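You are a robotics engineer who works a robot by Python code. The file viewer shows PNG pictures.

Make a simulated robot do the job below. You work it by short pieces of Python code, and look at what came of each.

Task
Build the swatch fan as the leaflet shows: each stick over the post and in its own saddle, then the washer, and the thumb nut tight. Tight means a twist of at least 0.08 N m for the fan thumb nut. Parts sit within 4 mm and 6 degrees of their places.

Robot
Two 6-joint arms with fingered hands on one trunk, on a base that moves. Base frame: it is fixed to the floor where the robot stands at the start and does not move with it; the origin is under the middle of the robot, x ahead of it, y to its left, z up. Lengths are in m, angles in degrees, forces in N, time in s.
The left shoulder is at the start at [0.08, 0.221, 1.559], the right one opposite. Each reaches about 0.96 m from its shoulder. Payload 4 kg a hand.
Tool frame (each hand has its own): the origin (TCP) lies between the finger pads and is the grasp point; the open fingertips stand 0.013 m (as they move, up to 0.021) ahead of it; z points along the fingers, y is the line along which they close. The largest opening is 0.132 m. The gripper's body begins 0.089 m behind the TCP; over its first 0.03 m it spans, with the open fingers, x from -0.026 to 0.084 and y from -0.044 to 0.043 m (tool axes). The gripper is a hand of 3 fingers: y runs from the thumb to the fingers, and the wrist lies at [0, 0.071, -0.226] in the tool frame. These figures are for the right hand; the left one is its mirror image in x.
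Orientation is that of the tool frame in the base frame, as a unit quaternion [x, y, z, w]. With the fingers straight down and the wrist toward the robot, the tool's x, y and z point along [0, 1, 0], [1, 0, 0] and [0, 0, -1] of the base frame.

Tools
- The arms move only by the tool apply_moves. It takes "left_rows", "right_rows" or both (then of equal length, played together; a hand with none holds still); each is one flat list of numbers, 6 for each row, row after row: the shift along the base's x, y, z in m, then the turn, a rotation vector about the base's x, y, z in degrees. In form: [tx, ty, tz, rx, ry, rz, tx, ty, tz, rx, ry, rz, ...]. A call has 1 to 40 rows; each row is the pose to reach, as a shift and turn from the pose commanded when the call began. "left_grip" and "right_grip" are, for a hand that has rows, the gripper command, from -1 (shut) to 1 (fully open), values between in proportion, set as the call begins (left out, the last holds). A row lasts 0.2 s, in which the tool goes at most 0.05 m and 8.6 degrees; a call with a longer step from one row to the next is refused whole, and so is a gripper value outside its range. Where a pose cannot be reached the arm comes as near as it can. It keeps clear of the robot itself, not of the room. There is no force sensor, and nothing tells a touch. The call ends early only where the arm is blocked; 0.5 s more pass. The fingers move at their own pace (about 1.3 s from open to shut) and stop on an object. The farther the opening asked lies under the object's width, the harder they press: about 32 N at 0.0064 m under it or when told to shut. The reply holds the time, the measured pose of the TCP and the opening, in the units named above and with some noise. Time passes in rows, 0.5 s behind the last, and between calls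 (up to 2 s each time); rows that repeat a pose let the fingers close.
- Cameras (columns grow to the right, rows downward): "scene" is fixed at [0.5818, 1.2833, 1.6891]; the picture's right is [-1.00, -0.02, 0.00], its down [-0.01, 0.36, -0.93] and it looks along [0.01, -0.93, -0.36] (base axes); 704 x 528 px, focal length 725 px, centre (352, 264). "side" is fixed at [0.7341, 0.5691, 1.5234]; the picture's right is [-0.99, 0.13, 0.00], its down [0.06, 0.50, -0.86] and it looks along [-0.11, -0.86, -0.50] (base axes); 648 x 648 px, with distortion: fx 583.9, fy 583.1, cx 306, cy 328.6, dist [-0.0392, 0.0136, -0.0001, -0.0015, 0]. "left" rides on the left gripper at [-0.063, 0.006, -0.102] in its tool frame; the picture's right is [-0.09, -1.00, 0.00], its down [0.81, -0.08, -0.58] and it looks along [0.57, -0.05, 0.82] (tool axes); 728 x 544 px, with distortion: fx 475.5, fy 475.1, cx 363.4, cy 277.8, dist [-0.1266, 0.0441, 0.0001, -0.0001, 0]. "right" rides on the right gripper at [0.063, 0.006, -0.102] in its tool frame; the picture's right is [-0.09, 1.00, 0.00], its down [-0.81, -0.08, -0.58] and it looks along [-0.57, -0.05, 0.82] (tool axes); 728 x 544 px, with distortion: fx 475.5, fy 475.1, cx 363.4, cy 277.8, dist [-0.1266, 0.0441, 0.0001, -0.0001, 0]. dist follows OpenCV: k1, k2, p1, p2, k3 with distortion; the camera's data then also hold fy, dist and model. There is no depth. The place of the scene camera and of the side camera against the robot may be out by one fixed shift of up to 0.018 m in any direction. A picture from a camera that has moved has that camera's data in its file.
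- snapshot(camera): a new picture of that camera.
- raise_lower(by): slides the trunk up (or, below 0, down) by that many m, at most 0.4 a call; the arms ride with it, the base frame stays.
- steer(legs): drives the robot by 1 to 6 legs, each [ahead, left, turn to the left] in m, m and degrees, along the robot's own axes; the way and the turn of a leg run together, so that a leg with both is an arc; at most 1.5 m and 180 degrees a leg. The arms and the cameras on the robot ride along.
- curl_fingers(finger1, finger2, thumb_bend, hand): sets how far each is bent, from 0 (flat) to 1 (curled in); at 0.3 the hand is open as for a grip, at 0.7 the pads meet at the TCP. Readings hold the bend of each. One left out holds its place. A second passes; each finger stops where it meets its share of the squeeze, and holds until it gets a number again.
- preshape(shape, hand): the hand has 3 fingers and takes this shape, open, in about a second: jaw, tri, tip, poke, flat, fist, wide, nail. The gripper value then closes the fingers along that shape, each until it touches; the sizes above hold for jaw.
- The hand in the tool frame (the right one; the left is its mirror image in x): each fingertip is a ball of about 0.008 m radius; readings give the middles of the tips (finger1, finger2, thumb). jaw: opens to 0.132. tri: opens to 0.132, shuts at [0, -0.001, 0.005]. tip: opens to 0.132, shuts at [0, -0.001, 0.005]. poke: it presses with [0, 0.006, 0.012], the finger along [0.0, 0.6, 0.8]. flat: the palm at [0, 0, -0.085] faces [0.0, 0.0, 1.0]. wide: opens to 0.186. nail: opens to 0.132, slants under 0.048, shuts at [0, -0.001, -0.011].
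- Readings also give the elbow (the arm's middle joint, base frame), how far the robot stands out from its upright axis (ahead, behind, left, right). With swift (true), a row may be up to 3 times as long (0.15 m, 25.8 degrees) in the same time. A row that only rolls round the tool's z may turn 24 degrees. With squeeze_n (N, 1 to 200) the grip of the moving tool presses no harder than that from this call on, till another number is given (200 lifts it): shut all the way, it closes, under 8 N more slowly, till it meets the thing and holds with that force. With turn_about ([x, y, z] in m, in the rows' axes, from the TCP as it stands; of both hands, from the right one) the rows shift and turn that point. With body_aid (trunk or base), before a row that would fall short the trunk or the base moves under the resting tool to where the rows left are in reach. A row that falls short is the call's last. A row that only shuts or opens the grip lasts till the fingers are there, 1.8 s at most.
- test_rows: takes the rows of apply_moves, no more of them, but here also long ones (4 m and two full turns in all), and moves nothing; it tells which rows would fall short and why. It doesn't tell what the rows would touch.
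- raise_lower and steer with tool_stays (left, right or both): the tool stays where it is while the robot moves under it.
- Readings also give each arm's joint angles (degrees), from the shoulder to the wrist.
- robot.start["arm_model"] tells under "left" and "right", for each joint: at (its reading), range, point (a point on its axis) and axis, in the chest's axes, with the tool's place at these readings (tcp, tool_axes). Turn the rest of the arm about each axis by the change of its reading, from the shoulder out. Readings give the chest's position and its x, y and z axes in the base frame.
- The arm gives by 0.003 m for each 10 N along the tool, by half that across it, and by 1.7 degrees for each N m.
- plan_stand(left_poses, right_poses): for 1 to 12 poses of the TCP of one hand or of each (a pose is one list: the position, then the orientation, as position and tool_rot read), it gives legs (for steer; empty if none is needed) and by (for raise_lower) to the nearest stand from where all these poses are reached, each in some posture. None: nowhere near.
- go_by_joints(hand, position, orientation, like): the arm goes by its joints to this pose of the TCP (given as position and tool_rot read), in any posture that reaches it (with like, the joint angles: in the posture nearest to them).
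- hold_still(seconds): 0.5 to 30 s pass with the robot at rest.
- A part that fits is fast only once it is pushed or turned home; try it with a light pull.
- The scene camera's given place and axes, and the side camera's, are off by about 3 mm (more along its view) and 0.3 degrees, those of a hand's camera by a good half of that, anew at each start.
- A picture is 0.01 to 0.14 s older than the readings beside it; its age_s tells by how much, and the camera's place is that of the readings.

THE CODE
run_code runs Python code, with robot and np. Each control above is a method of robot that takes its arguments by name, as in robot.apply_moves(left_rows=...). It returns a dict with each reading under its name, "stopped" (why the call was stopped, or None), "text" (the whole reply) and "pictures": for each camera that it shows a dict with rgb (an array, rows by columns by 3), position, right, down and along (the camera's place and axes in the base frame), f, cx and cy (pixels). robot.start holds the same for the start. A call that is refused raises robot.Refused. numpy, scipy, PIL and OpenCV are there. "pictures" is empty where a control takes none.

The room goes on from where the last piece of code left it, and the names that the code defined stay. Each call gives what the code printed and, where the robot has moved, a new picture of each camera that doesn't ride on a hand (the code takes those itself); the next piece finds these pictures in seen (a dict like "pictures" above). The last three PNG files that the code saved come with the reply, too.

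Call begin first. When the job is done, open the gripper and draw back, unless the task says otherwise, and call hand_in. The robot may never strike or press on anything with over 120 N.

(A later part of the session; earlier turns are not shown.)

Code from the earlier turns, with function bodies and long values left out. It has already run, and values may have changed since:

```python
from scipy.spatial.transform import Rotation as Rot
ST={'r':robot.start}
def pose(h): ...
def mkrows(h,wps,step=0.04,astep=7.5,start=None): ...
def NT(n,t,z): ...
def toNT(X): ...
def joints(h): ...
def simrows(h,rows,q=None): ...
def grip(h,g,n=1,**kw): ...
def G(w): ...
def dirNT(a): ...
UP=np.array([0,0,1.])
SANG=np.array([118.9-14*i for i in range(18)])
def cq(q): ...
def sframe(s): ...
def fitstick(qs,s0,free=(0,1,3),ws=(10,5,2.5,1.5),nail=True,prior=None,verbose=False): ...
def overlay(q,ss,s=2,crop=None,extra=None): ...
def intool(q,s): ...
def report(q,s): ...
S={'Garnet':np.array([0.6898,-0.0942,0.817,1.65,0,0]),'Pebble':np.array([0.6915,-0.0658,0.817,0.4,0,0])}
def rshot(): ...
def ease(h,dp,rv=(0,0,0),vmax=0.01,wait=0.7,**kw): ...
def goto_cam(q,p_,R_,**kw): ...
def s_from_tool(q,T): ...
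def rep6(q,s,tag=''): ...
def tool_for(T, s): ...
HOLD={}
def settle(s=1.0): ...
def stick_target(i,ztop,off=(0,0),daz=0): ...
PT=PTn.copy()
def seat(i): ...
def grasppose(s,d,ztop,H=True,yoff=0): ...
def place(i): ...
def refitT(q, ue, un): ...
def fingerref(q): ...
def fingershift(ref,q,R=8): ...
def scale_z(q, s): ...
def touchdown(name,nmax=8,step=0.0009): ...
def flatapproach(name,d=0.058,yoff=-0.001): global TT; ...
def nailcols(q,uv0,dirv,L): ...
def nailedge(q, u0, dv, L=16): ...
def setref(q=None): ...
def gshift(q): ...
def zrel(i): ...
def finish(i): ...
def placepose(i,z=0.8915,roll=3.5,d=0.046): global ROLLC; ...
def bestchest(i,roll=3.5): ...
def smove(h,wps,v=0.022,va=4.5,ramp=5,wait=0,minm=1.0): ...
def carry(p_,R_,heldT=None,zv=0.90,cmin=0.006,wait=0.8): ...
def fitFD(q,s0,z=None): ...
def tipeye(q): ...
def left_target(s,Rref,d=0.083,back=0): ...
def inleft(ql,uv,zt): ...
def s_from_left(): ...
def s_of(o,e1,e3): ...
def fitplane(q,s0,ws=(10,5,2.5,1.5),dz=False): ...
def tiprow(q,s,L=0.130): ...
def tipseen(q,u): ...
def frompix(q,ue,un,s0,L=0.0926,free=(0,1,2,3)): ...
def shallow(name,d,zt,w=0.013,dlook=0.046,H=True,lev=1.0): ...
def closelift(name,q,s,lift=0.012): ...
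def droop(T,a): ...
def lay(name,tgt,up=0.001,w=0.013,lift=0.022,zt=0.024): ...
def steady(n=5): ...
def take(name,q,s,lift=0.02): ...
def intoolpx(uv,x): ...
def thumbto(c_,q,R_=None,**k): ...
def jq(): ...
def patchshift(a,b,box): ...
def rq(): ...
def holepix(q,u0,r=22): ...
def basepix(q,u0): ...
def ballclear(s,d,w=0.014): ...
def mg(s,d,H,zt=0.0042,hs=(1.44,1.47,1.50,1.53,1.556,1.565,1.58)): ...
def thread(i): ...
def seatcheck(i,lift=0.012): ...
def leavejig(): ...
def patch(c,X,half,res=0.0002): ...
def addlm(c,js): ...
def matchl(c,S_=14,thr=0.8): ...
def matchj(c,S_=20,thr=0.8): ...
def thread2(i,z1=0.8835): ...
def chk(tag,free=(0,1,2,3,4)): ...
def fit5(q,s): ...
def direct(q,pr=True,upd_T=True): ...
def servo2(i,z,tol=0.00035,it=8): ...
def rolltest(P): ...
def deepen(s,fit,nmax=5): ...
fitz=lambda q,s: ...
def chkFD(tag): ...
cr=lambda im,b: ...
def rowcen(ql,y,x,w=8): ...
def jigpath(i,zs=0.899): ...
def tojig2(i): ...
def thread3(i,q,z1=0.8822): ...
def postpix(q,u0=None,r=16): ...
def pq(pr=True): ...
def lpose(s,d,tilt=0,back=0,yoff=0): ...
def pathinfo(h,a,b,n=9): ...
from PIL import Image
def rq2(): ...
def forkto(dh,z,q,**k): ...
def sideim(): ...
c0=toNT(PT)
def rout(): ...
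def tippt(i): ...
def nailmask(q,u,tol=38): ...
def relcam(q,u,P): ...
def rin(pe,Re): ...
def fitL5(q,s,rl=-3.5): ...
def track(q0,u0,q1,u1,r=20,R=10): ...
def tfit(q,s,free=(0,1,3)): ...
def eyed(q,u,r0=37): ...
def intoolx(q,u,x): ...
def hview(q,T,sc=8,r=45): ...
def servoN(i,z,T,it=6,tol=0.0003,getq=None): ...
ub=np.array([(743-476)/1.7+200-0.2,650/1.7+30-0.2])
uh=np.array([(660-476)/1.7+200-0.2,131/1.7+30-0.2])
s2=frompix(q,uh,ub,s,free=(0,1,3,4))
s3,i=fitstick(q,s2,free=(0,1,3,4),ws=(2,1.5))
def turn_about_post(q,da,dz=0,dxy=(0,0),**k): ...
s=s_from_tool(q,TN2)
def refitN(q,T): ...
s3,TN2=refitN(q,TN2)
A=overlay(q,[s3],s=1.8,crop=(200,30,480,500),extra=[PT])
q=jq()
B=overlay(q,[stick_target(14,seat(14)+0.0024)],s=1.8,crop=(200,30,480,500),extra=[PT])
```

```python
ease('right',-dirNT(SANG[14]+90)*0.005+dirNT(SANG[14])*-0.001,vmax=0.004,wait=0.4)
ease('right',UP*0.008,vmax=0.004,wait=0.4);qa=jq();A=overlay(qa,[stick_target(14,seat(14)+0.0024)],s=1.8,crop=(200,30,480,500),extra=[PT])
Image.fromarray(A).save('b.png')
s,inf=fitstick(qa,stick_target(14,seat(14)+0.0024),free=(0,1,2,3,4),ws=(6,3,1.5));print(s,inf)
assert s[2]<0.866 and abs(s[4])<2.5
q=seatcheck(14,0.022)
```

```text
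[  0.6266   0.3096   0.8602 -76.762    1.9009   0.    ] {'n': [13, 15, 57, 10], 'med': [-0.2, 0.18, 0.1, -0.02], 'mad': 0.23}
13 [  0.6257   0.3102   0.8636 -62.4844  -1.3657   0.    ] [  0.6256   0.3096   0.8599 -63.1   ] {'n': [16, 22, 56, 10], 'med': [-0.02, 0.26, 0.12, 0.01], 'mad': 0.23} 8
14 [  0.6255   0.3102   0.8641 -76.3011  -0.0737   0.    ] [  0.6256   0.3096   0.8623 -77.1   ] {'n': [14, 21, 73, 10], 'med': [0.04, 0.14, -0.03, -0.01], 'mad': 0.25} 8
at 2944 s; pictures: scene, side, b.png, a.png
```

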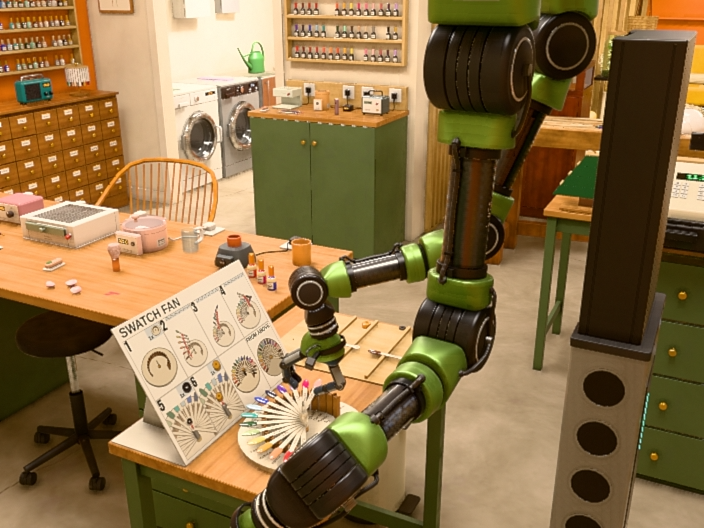

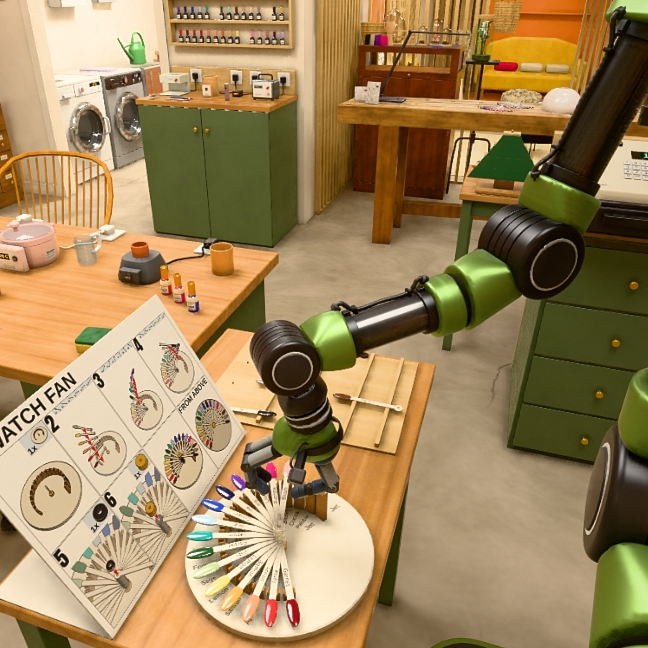

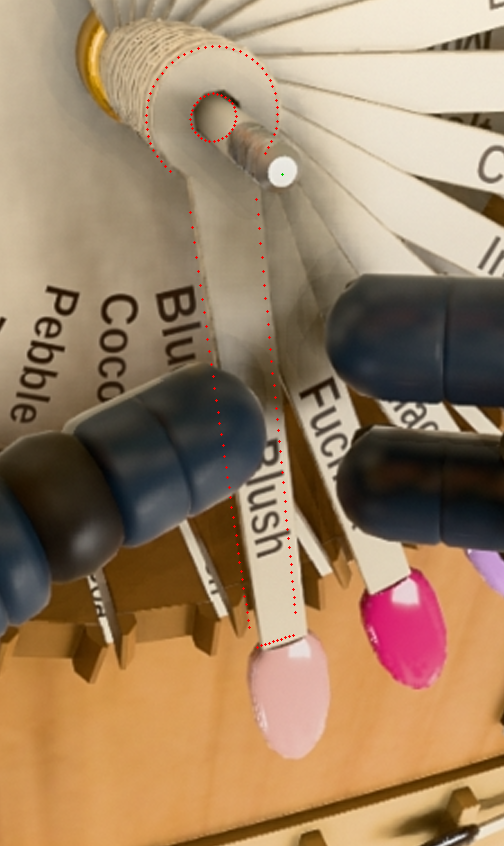

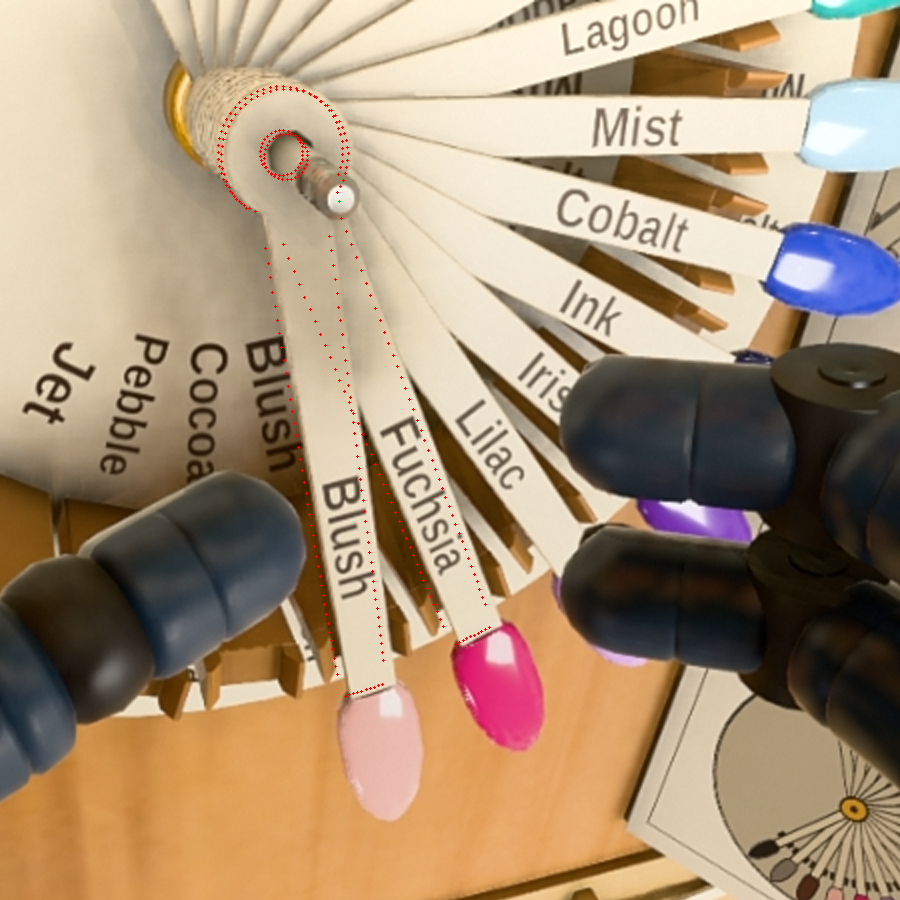

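```python
ROLLC=0;print({k:np.round(S[k],4).tolist() for k in('Cocoa','Pebble','Jet')})
print([mg(S['Cocoa'],0.05,True,zt) for zt in(-0.003,0.03,0.06)])
print([mg(S['Pebble'],0.05,True,zt) for zt in(-0.003,0.03,0.06)])
print([mg(S['Jet'],0.04,True,zt) for zt in(-0.003,0.03,0.06)])
grip('right',G(0.010),n=4,squeeze_n=20)
p0,R0=pose('right');ph,Rh=grasppose(S['Cocoa'],0.050,0.03)
wps=[(np.r_[p0[:2],0.90],R0),(NT(0.62,0.16,0.895),Rot.from_euler('z',35,degrees=True)*R0),(NT(0.59,0.03,0.875),Rot.from_rotvec((Rh*(Rot.from_euler('z',77,degrees=True)*R0).inv()).as_rotvec()*0.5)*Rot.from_euler('z',77,degrees=True)*R0),(ph,Rh)]
print(simrows('right',mkrows('right',wps,0.02,4,start=(p0,R0)))[0])
smove('right',wps,v=0.03,va=6,wait=0.7)
q=rshot();s,i=fitstick(q,S['Cocoa'],free=(0,1,3),ws=(12,6,3));s5,i=fit5(q,s);print(s,s5,i);report(q,s);print(joints('right'))
Image.fromarray(overlay(q,[s],s=1.6)).save('a.png')
```

```text
{'Cocoa': [0.5279, -0.0678, 0.8197, 0.39, 0.0, 0.0], 'Pebble': [0.6885, -0.0665, 0.8191, 1.89, 0.0, 0.0], 'Jet': [0.8691, 0.0326, 0.81, 181.6401, 5.6201, 0.0]}
[[23, 27, 31, 35, 38, 39, 42], [19, 23, 26, 30, 34, 35, 37], [15, 19, 23, 26, 30, 31, 33]]
[[28, 32, 36, 35, 23, 17, -99], [23, 27, 31, 36, 37, 34, 28], [19, 23, 27, 31, 35, 37, 39]]
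[[-99, -99, -99, -99, -99, -99, -99], [19, -99, -99, -99, -99, -99, -99], [23, 16, -99, -99, -99, -99, -99]]
11.510818586861106
[ 0.5289 -0.0652  0.8197 -0.9253  0.      0.    ] [ 0.5288 -0.0652  0.8201 -0.9214 -0.9658  0.    ] {'n': [21, 29, 69, 8], 'med': [-0.09, 0.11, 0.15, -0.04], 'mad': 0.16}
hole in tool mm [46.9  5.  31. ] mid y,z [ 3.98 30.64] yaw -1.27 pitch 0.42
[ -0.7  -5.7   0.   81.6 -40.7 -79.6 -80.9]
at 2951 s; pictures: scene, side, a.png
```

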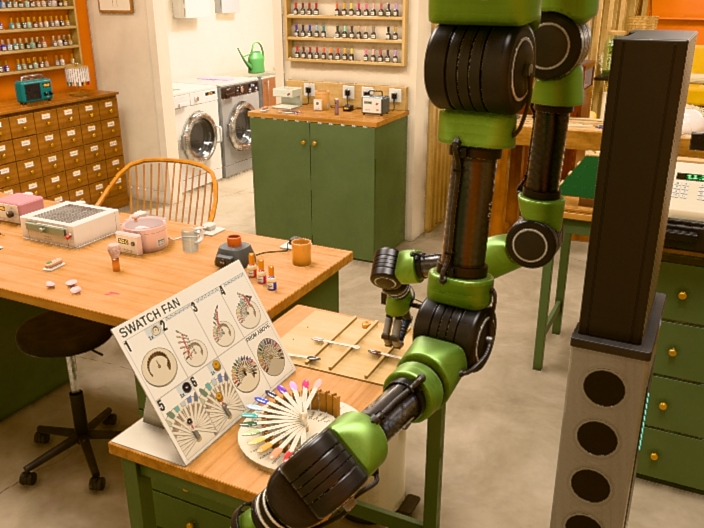

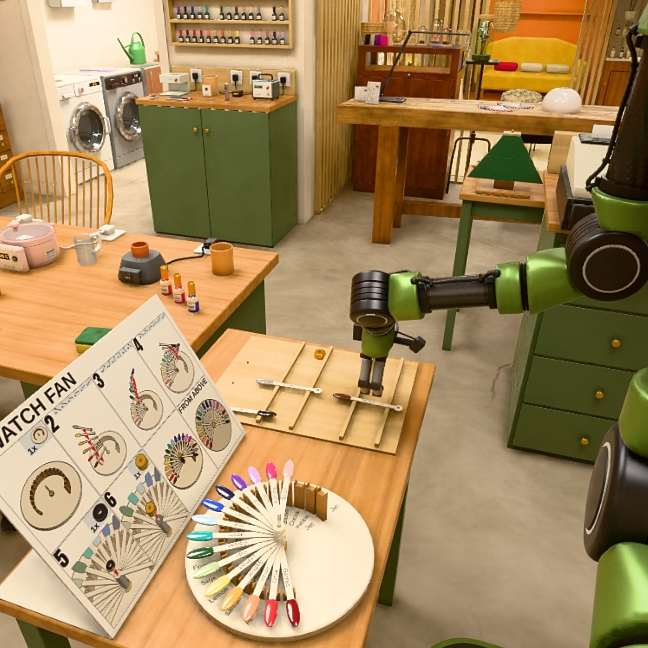

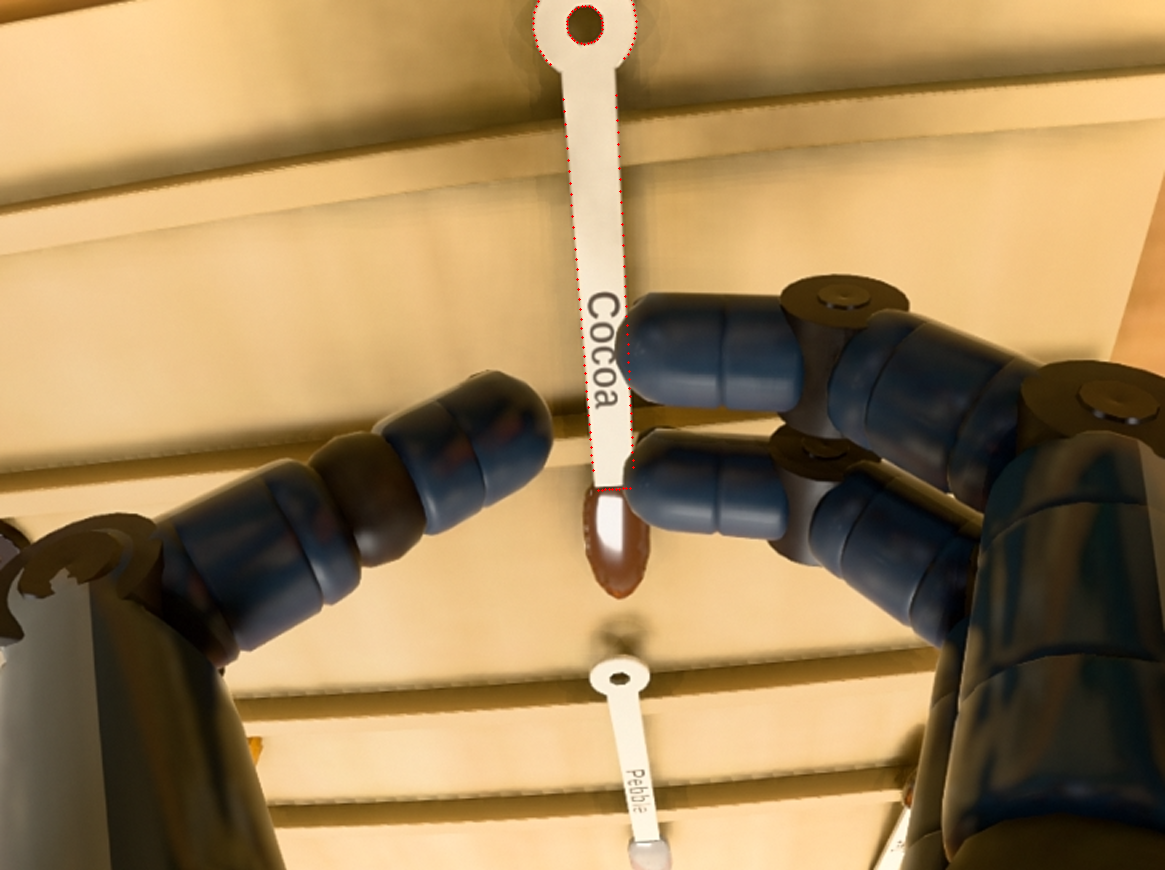

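```python
def fit4(q,s):
    s,i=fitstick(q,s,free=(0,1,3),ws=(10,5));return fitstick(q,s,free=(0,1,2,3),ws=(3,2,1.5))
def ztop(q,s):
    o,ex,ez=intool(q,s);return (o+ex*(o[0]/-ex[0]))[2]
def naildown(name,d,zt=-0.0032,yoff=0.0):
    q=rshot();s,i=fit4(q,S[name])
    for z in(0.008,0.001):
        goto_cam(q,*grasppose(s,d,z,True,yoff));q=rshot();s,i=fit4(q,s);print('%.4f'%s[2],i['mad'],i['n'],end=' ');report(q,s)
    for k in range(5):
        p_,R_=grasppose(s,d,zt,True,yoff);dp=p_-q['tp']
        if abs(dp[2])<0.0004 and abs(dp@q['TR'][:,1])<0.0007: break
        ease('right',dp*(0.8 if np.linalg.norm(dp)<0.002 else 0.95),wait=0.6,vmax=0.004);q=rshot();s,i=fit4(q,s);print('%.4f tcp %.4f'%(s[2],q['tp'][2]),i['mad'],i['n'],end=' ');report(q,s)
    S[name]=s;return q,s
S['Cocoa']=s.copy();q,s=naildown('Cocoa',0.051)
Image.fromarray(overlay(q,[s],s=1.6)).save('a.png')
```

```text
0.8182 0.21 [18, 21, 78, 10] hole in tool mm [50.6 -0.7  8.6] mid y,z [-0.58  8.84] yaw 0.13 pitch -0.26
0.8171 0.21 [18, 19, 78, 10] hole in tool mm [51.2  0.5  1.2] mid y,z [0.6 1.4] yaw 0.12 pitch -0.22
0.8185 tcp 0.8154 0.23 [19, 19, 78, 10] hole in tool mm [50.9  0.2 -3.4] mid y,z [ 0.27 -3.08] yaw 0.1 pitch -0.36
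at 2957 s; pictures: scene, side, a.png
```

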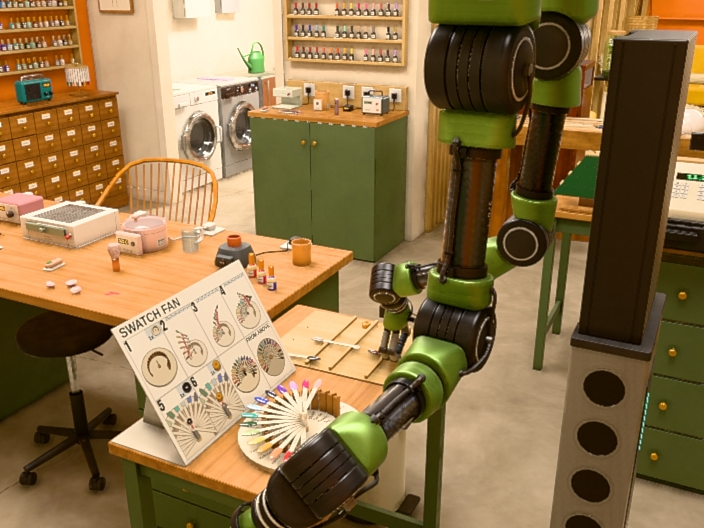

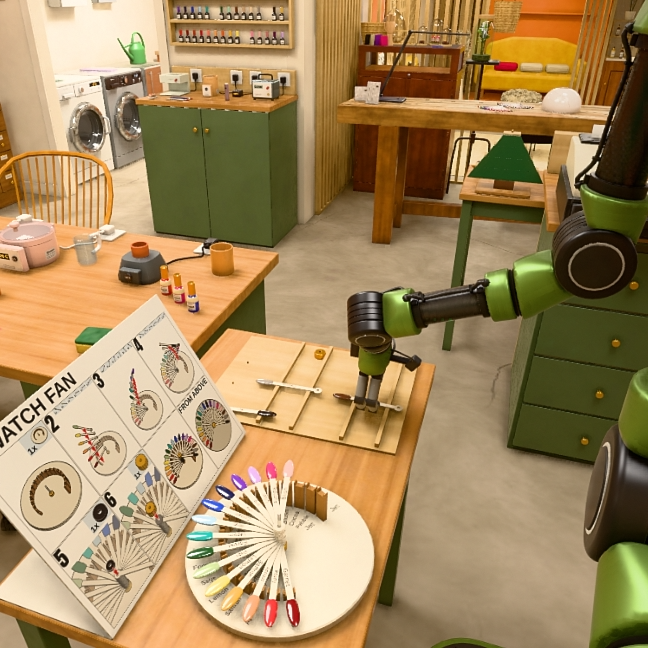

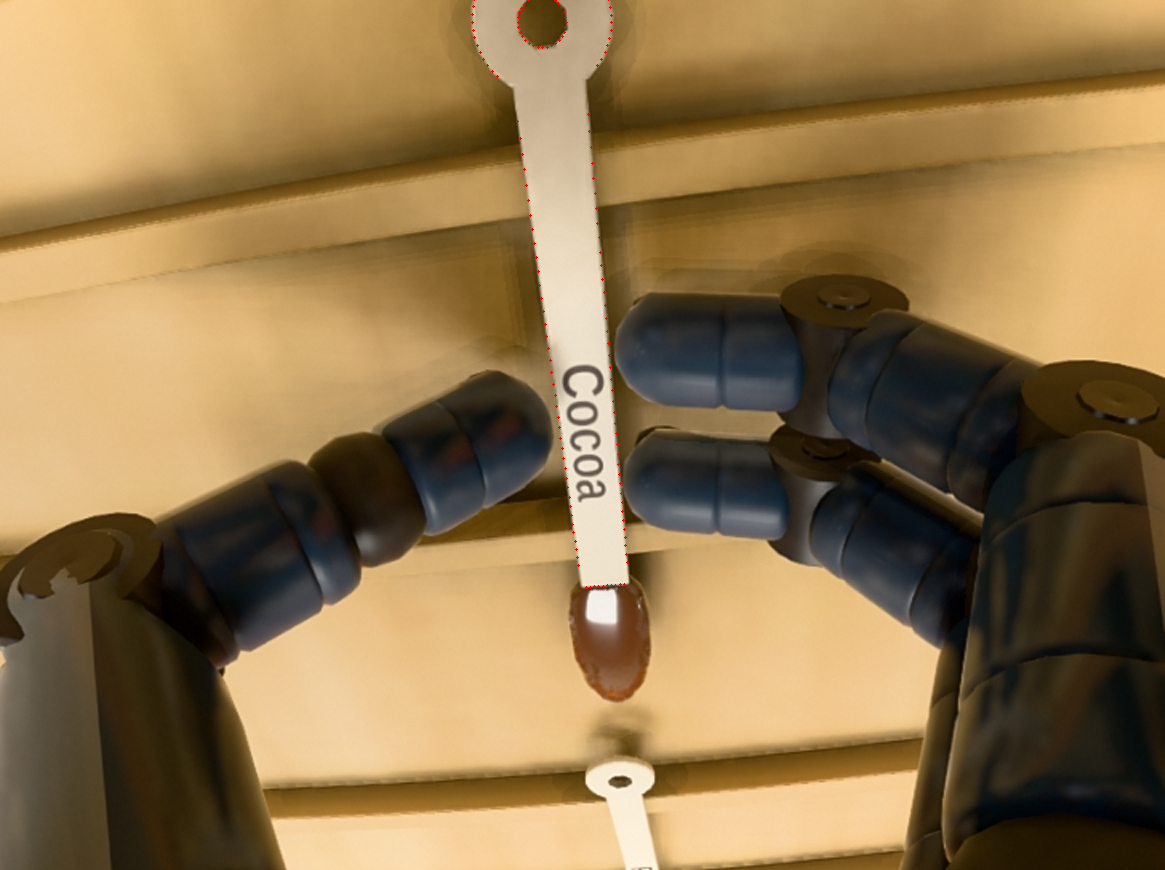

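```python
def nailtrim(name,d,zt,yoff=0.0):
    q=rshot();s,i=fit4(q,S[name])
    for k in range(5):
        p_,R_=grasppose(s,d,zt,True,yoff);dp=p_-q['tp']
        if abs(dp[2])<0.0004 and abs(dp@q['TR'][:,1])<0.0008 and abs(dp@q['TR'][:,0])<0.0015: break
        ease('right',dp*(0.8 if np.linalg.norm(dp)<0.002 else 0.95),wait=0.6,vmax=0.004);q=rshot();s,i=fit4(q,s);print('%.4f tcp %.4f'%(s[2],q['tp'][2]),i['mad'],i['n'],end=' ');report(q,s)
    S[name]=s;return q,s
def nailshut():
    q0=rshot();grip('right',-1,squeeze_n=4);settle(1.0)
    q1=rshot();print((np.array(ST['r']['right_fingertips'])*1000).round(1).tolist())
    ease('right',(0,0,0.006),wait=1.0)
    q2=rshot();print((np.array(ST['r']['right_fingertips'])*1000).round(1).tolist())
    Image.fromarray(np.hstack([overlay(x,[],s=1.7,crop=(230,0,510,500)) for x in(q0,q1,q2)])).save('a.png');return q2
q,s=nailtrim('Cocoa',0.0465,-0.0037)
assert -0.0047<ztop(q,s)<-0.0027
q2=nailshut()
```

```text
0.8172 tcp 0.8125 0.24 [27, 29, 76, 0] hole in tool mm [47.4 -0.4 -4.9] mid y,z [-0.31 -4.73] yaw 0.11 pitch -0.25
0.8200 tcp 0.8159 0.26 [29, 31, 78, 0] hole in tool mm [46.5 -0.  -4.3] mid y,z [ 0.05 -4.11] yaw 0.11 pitch -0.26
0.8178 tcp 0.8153 0.26 [29, 31, 78, 10] hole in tool mm [46.3 -0.3 -2.7] mid y,z [-0.14 -2.48] yaw 0.15 pitch -0.26
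0.8177 tcp 0.8149 0.27 [29, 30, 78, 10] hole in tool mm [46.3 -0.4 -3. ] mid y,z [-0.26 -2.82] yaw 0.14 pitch -0.26
0.8181 tcp 0.8139 0.27 [27, 28, 78, 10] hole in tool mm [46.8  0.4 -4.4] mid y,z [ 0.5  -4.21] yaw 0.12 pitch -0.29
[[12.0, 8.6, -11.4], [-11.5, 9.9, -9.9], [0.8, -8.4, -11.3]]
[[12.0, 8.6, -11.4], [-11.5, 9.9, -9.9], [0.8, -8.4, -11.3]]
at 2967 s; pictures: scene, side, a.png
```

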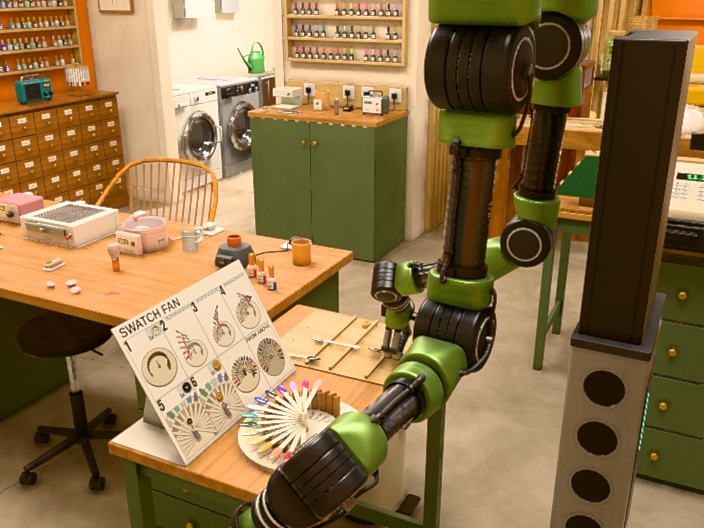

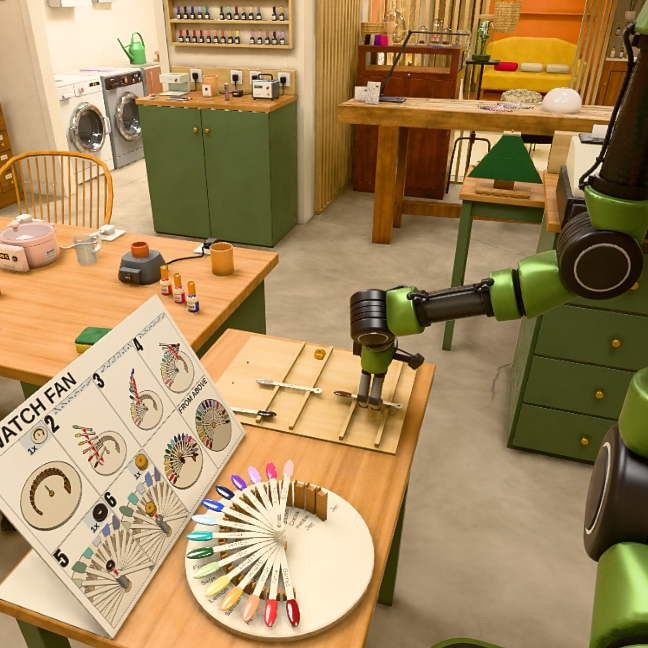

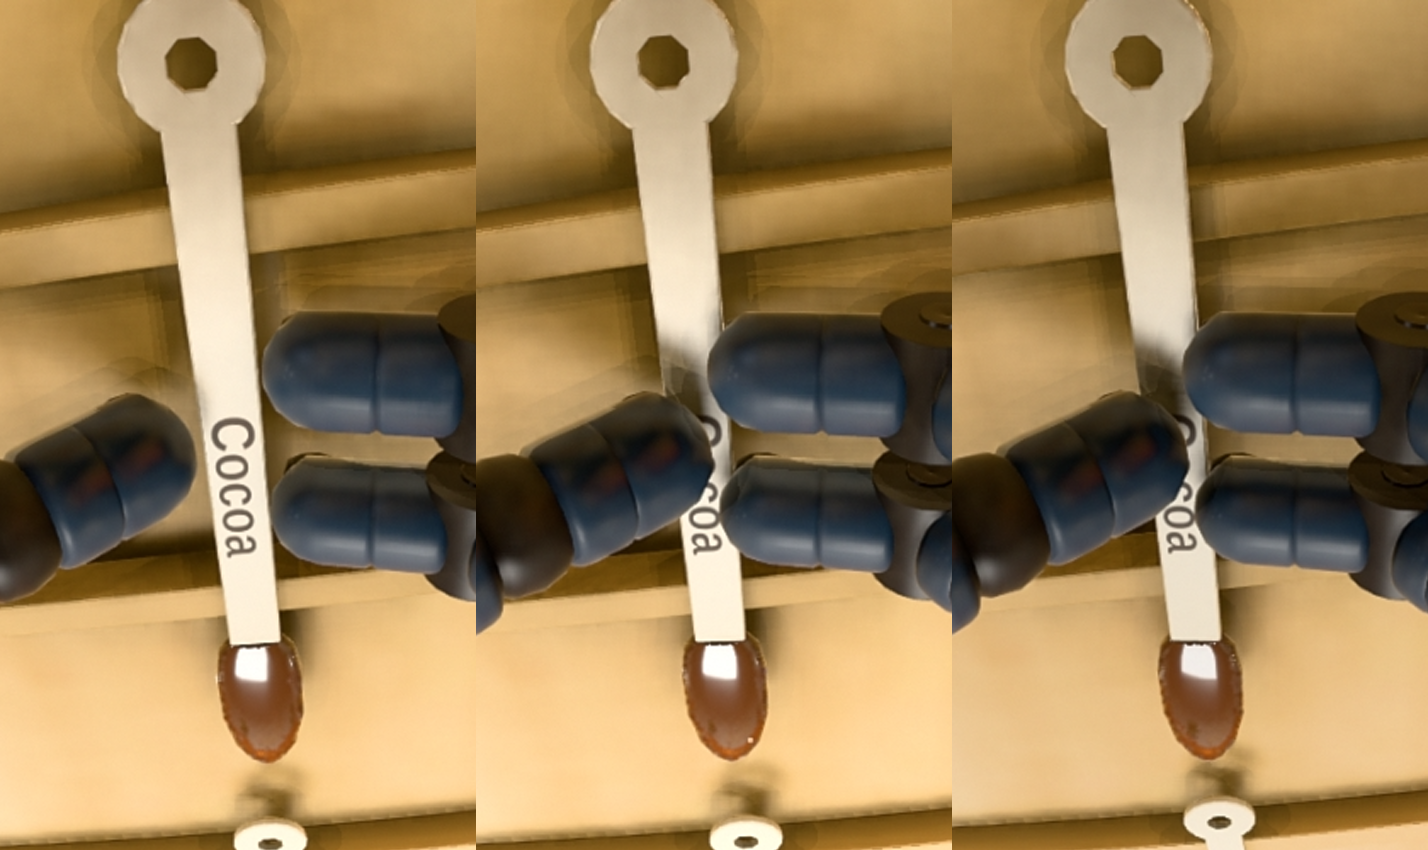

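```python
def fitheld(q,T):
    s=s_from_tool(q,T);s,i=fitstick(q,s,free=(0,1,3),ws=(8,4));s,i=fitstick(q,s,free=(0,1,2,3,4,5),ws=(3,2,1.5));rep6(q,s,'mad %.2f n %s'%(i['mad'],i['n']));return s,i
T0=(np.array([0.0468,0,-0.0042]),np.array([-1.,0,0]),np.array([0,0,-1.]))
ease('right',UP*0.015,wait=1.5);q=rshot();s,i=fitheld(q,T0);Ta=intool(q,s)
settle(2);q=rshot();s,i=fitheld(q,Ta);TN=intool(q,s);HOLD.clear();HOLD.update(name='Cocoa',T=TN);qN=q
def planjig(i,T,first):
    best=None
    for n1,t1 in((0.60,0.16),(0.63,0.16),(0.58,0.18),(0.65,0.18)):
        W_=first+[np.array([n1,t1,0.897,SANG[i]*0.55,0,0]),np.array([0.6256,0.27,0.899,SANG[i]*0.9,0,0]),stick_target(i,0.899)]
        wps=[tool_for(T,x) for x in W_];m=simrows('right',mkrows('right',wps,0.02,4,start=pose('right')))[0];print(n1,t1,round(m,1),end=' | ')
        if best is None or m>best[0]: best=(m,wps)
    return best
best=planjig(15,TN,[np.array([0.54,-0.05,0.865,0,0,0]),np.array([0.57,0.05,0.885,-15,0,0])])
Image.fromarray(overlay(q,[s],s=1.6)).save('a.png')
```

```text
mad 0.21 n [25, 32, 46, 10] t 2970.0 w 0.0002 hole [47.2  0.4 -4.6] mid [-0.4 -4.2] yaw -1.0 pitch -0.5 roll 3.8 [ 8.9  9.9 -8.4]
mad 0.23 n [27, 31, 47, 10] t 2972.0 w 0.0002 hole [47.2  0.4 -4.8] mid [-0.3 -4.2] yaw -0.8 pitch -0.7 roll 2.4 [ 8.9  9.9 -8.4]
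0.6 0.16 -3.1 | 0.63 0.16 -0.7 | 0.58 0.18 -4.1 | 0.65 0.18 1.3 |
at 2972 s; pictures: scene, side, a.png
```

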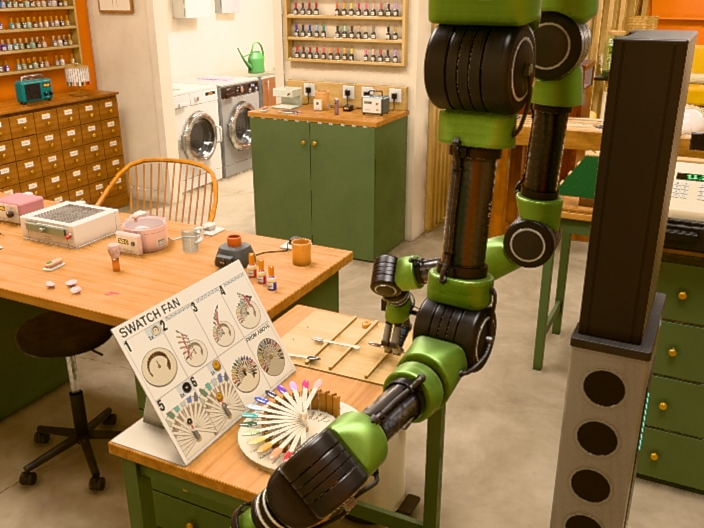

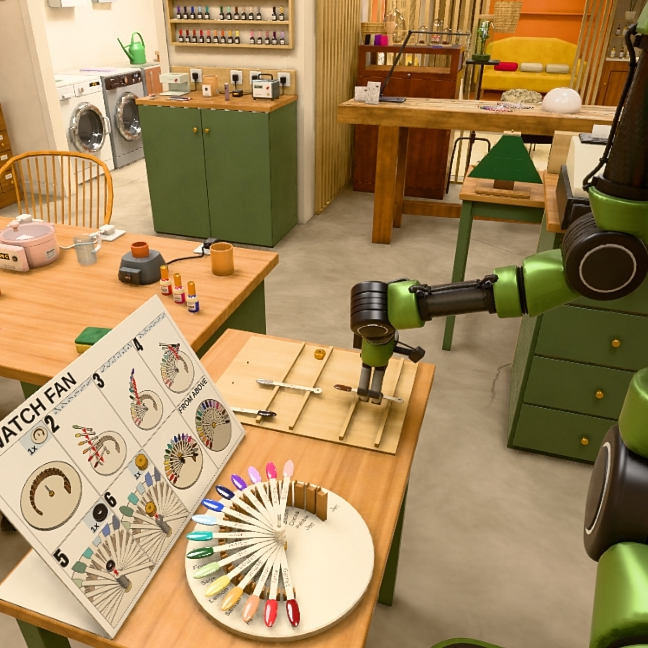

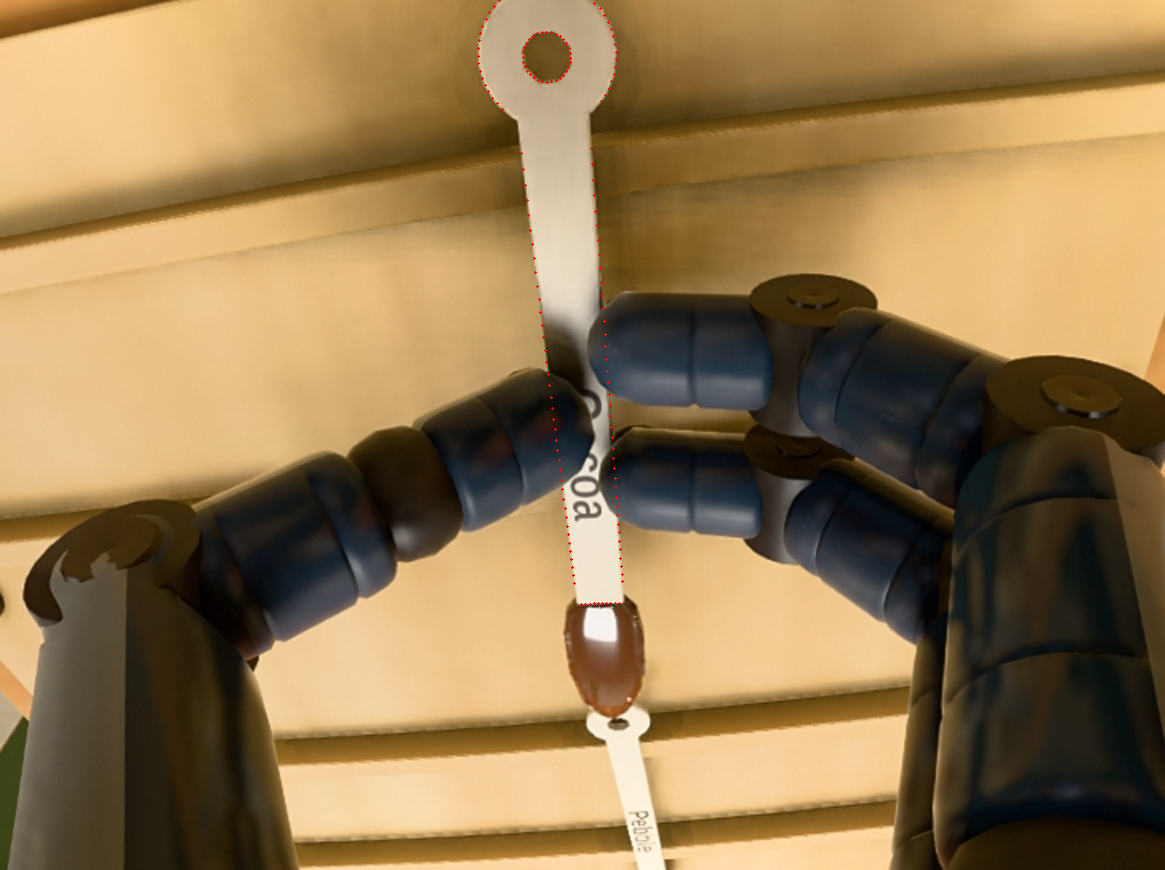

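```python
def planjig(i,T,first,rl,lean=10):
    best=None;e=stick_target(i,0.899);e[5]=rl
    for n1,t1 in((0.60,0.16),(0.63,0.16),(0.65,0.18)):
        W_=first+[np.array([n1,t1,0.897,SANG[i]*0.55,0,rl+lean]),np.array([0.6256,0.27,0.899,SANG[i]*0.9,0,rl+lean*0.6]),e]
        wps=[tool_for(T,x) for x in W_];m=simrows('right',mkrows('right',wps,0.02,4,start=pose('right')))[0];print(n1,t1,round(m,1),end=' | ')
        if best is None or m>best[0]: best=(m,wps)
    return best
best=planjig(15,TN,[np.array([0.54,-0.05,0.865,0,0,3]),np.array([0.57,0.05,0.885,-15,0,8])],3)
assert best[0]>3
smove('right',best[1],v=0.022,va=4.5,wait=0.8)
q=jq();print(q.get('jn'),joints('right'));s,i=fitheld(q,TN)
Image.fromarray(overlay(q,[s_from_tool(q,TN),stick_target(14,seat(14)+0.0024)],s=1.6,extra=[PT])).save('a.png')
```

```text
0.6 0.16 2.4 | 0.63 0.16 3.3 | 0.65 0.18 4.1 | None [ -31.1   25.     0.    49.2   20.  -108.4   31.9]
mad 0.29 n [26, 24, 41, 10] t 2978.9 w 0.0002 hole [46.8  0.5 -2.8] mid [ 0.  -2.7] yaw -0.5 pitch -0.2 roll 3.6 [ 8.9  9.9 -8.4]
at 2979 s; pictures: scene, side, err.png, a.png
```

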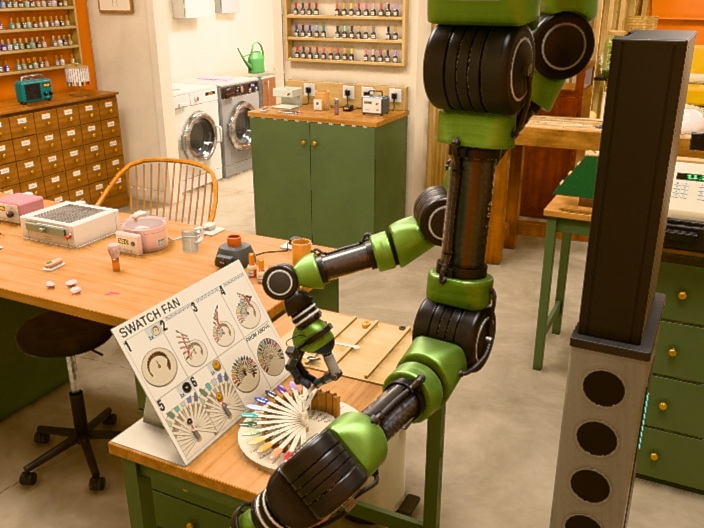

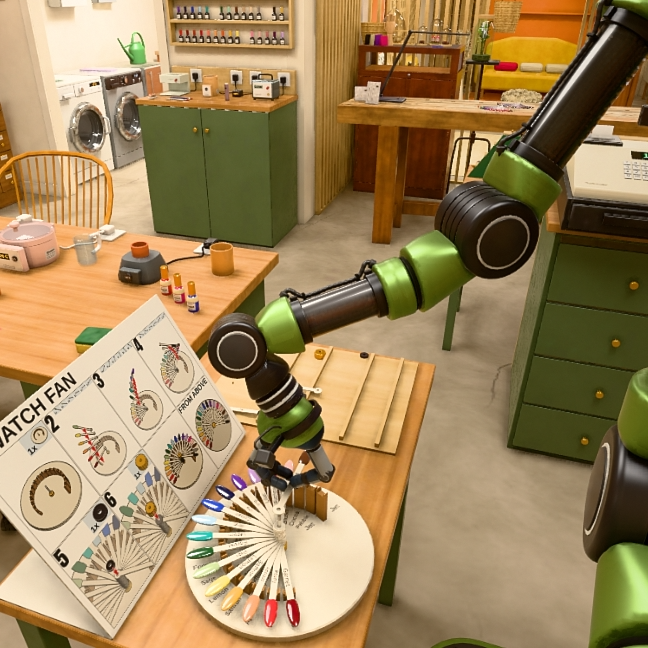

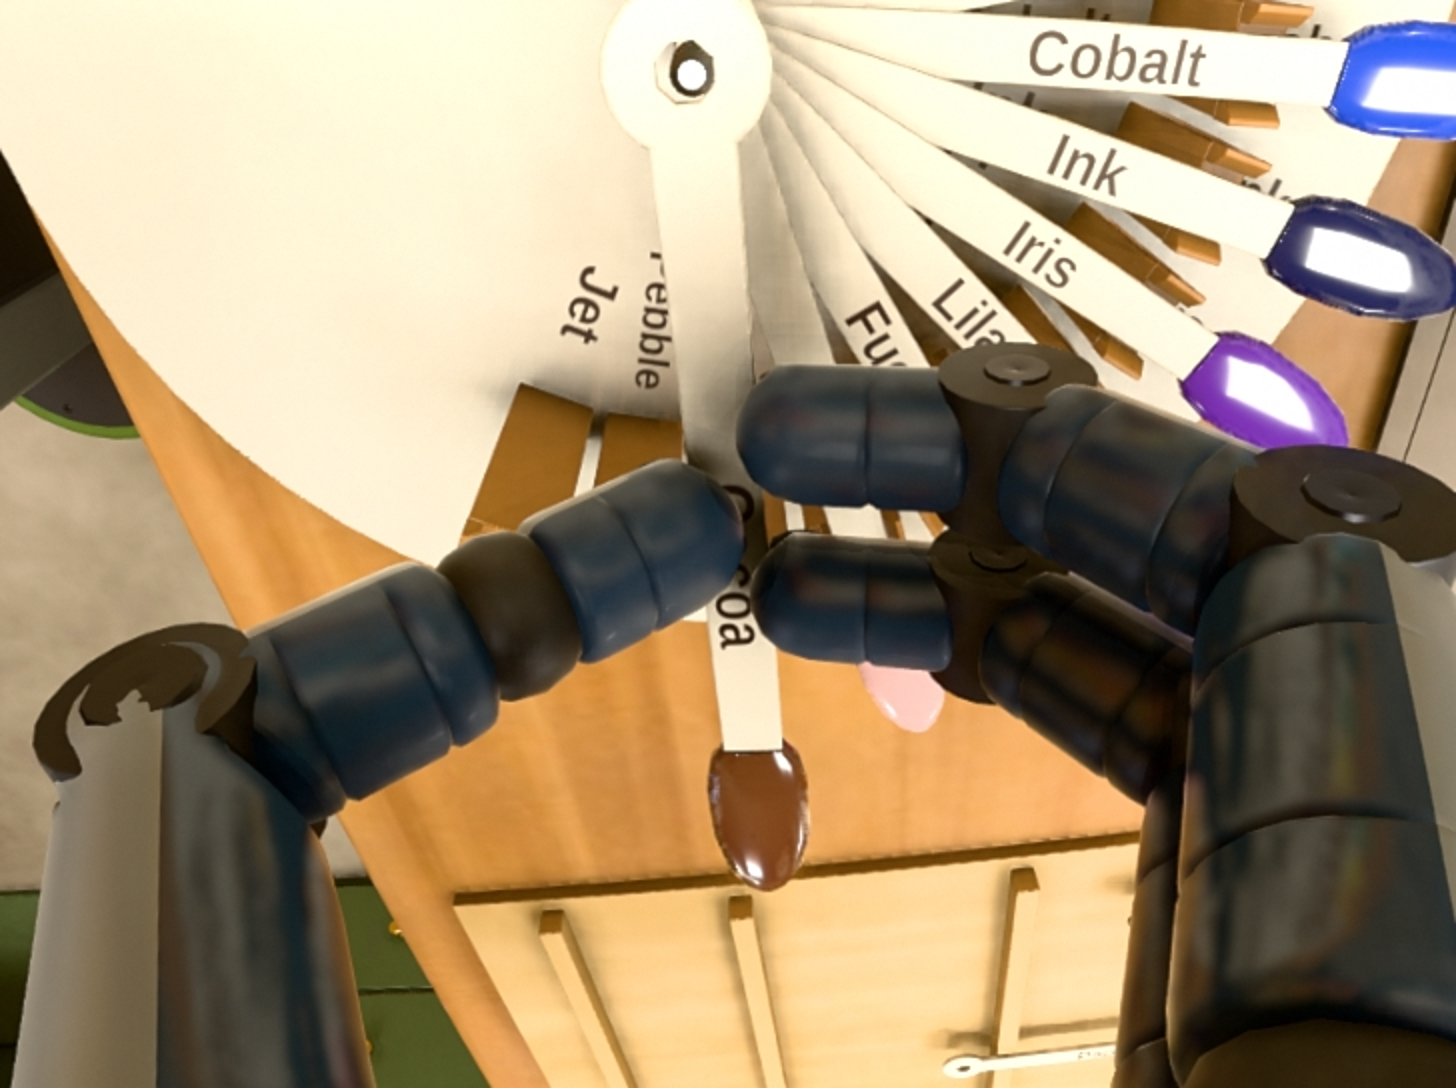

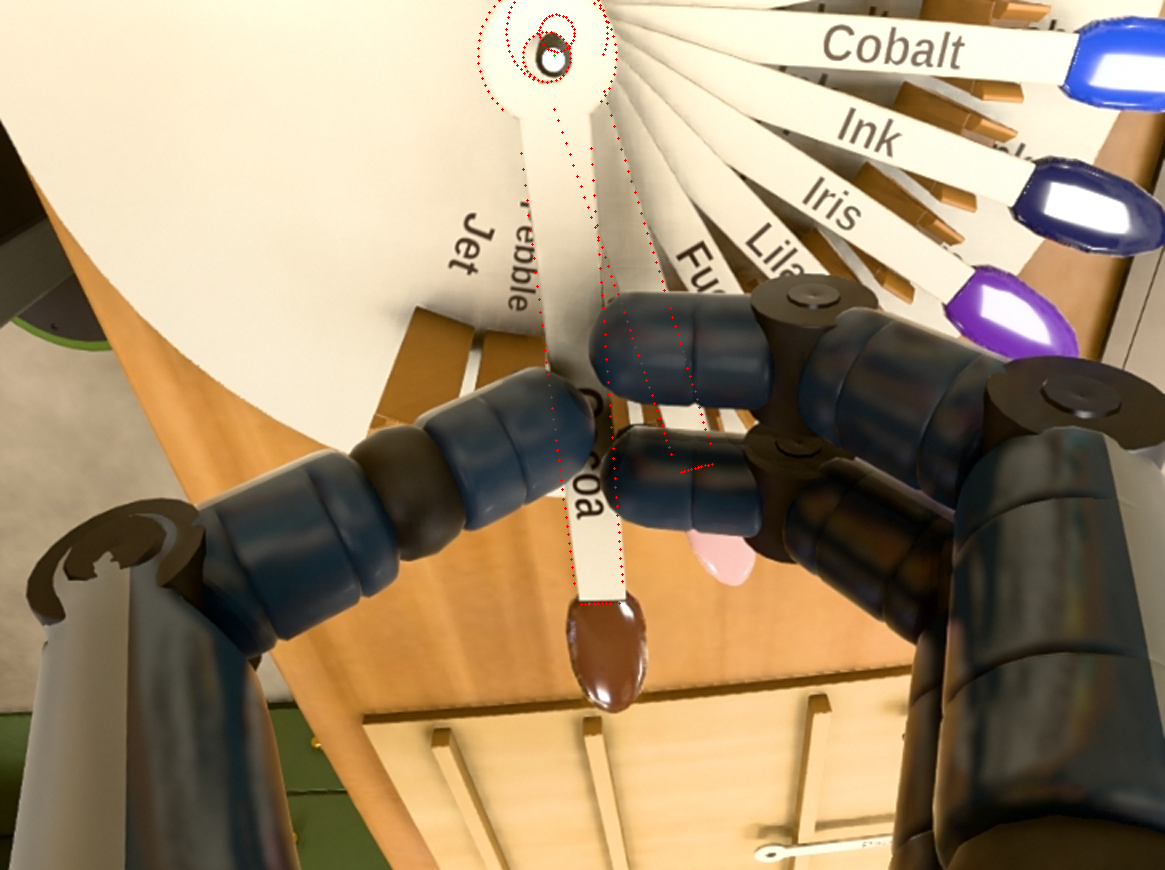

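```python
def servoP(i,z,T,it=7,tol=0.0003):
    for k in range(it+1):
        q=pq(False);s=s_from_tool(q,T);t=stick_target(i,z);dp=NT(*t[:3])-sframe(s)[0]
        print('   score %.0f'%q['ps'],(toNT(dp)*1000).round(2),s[3:].round(1))
        assert q['ps']>40
        if (np.linalg.norm(dp[:2])<tol and abs(dp[2])<0.0009) or k==it: break
        ease('right',dp*(0.7 if np.linalg.norm(dp)<0.002 else 1),wait=0.8,vmax=0.004)
    return q,s
q,s=servoP(15,0.8915,TN)
im,u=hview(q,TN,r=33,sc=11);print(u);Image.fromarray(im).save('a.png')
```

```text
score 160 [ 0.28 -2.14 -8.21] [-91.   -0.1   2.9]
   score 145 [0.25 0.05 1.21] [-91.   -0.2   2.9]
   score 161 [ 0.18 -0.46 -0.89] [-91.   -0.3   2.7]
   score 102 [0.55 0.39 0.39] [-91.1  -0.2   2.8]
   score 131 [ 0.4  -0.1   0.19] [-91.1  -0.2   2.8]
   score 126 [-0.11  0.19 -0.11] [-91.   -0.2   2.8]
[341  35]
at 2986 s; pictures: scene, side, a.png
```

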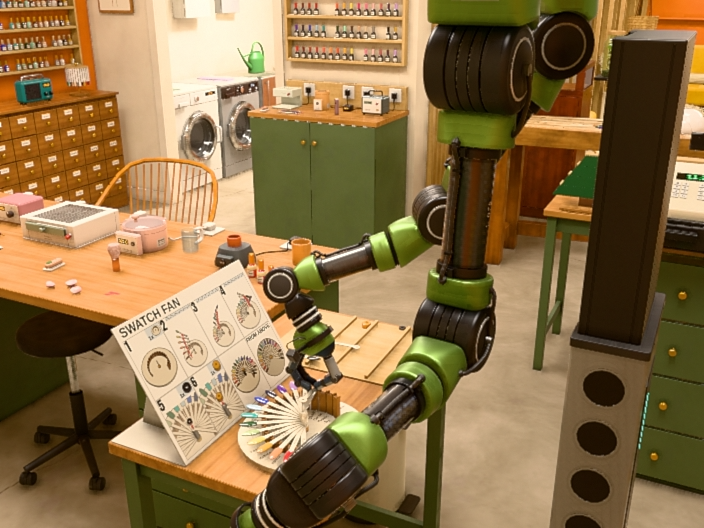

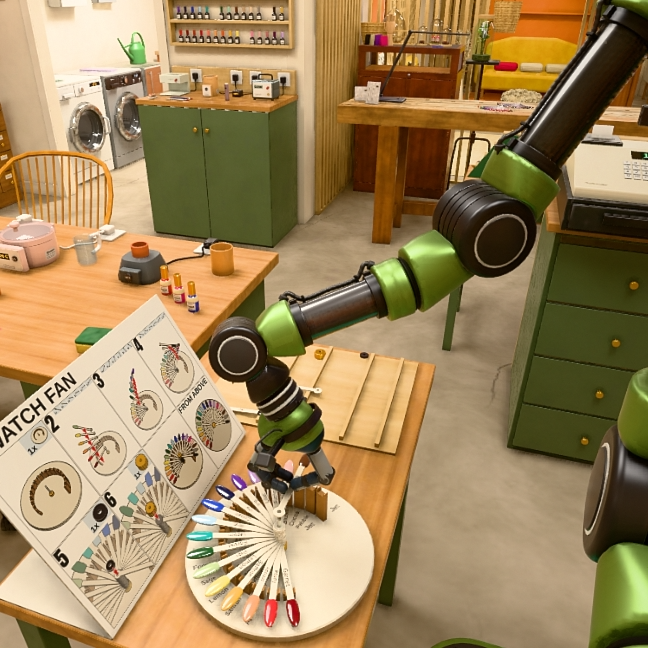

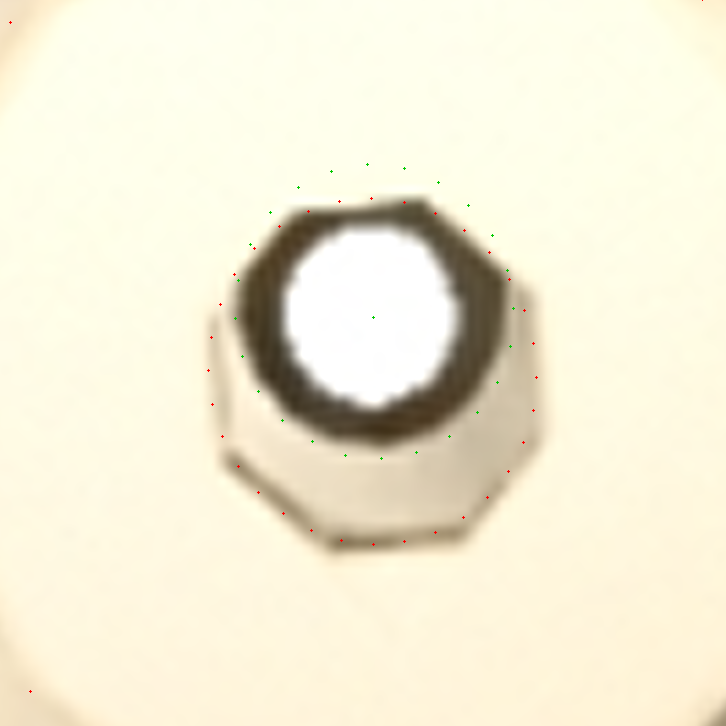

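```python
qa=q;ease('right',-UP*0.007,vmax=0.003,wait=0.6)
q=pq();s=s_from_tool(q,TN);print(s,(np.array(ST['r']['right_fingertips'])*1000).round(1).tolist())
im,u=hview(q,TN,r=33,sc=8);Image.fromarray(im).save('b.png')
Image.fromarray(overlay(q,[s],s=2,crop=(200,0,520,470))).save('a.png')
```

```text
post pix [337.6  37.8] score 101 off [-0.94  0.52  0.  ]
[  0.6263   0.3097   0.8846 -91.1066  -0.2365   2.7231] [[12.1, 5.7, -12.6], [-12.4, 6.1, -10.6], [0.6, -5.0, -12.2]]
at 2988 s; pictures: scene, side, b.png, a.png
```

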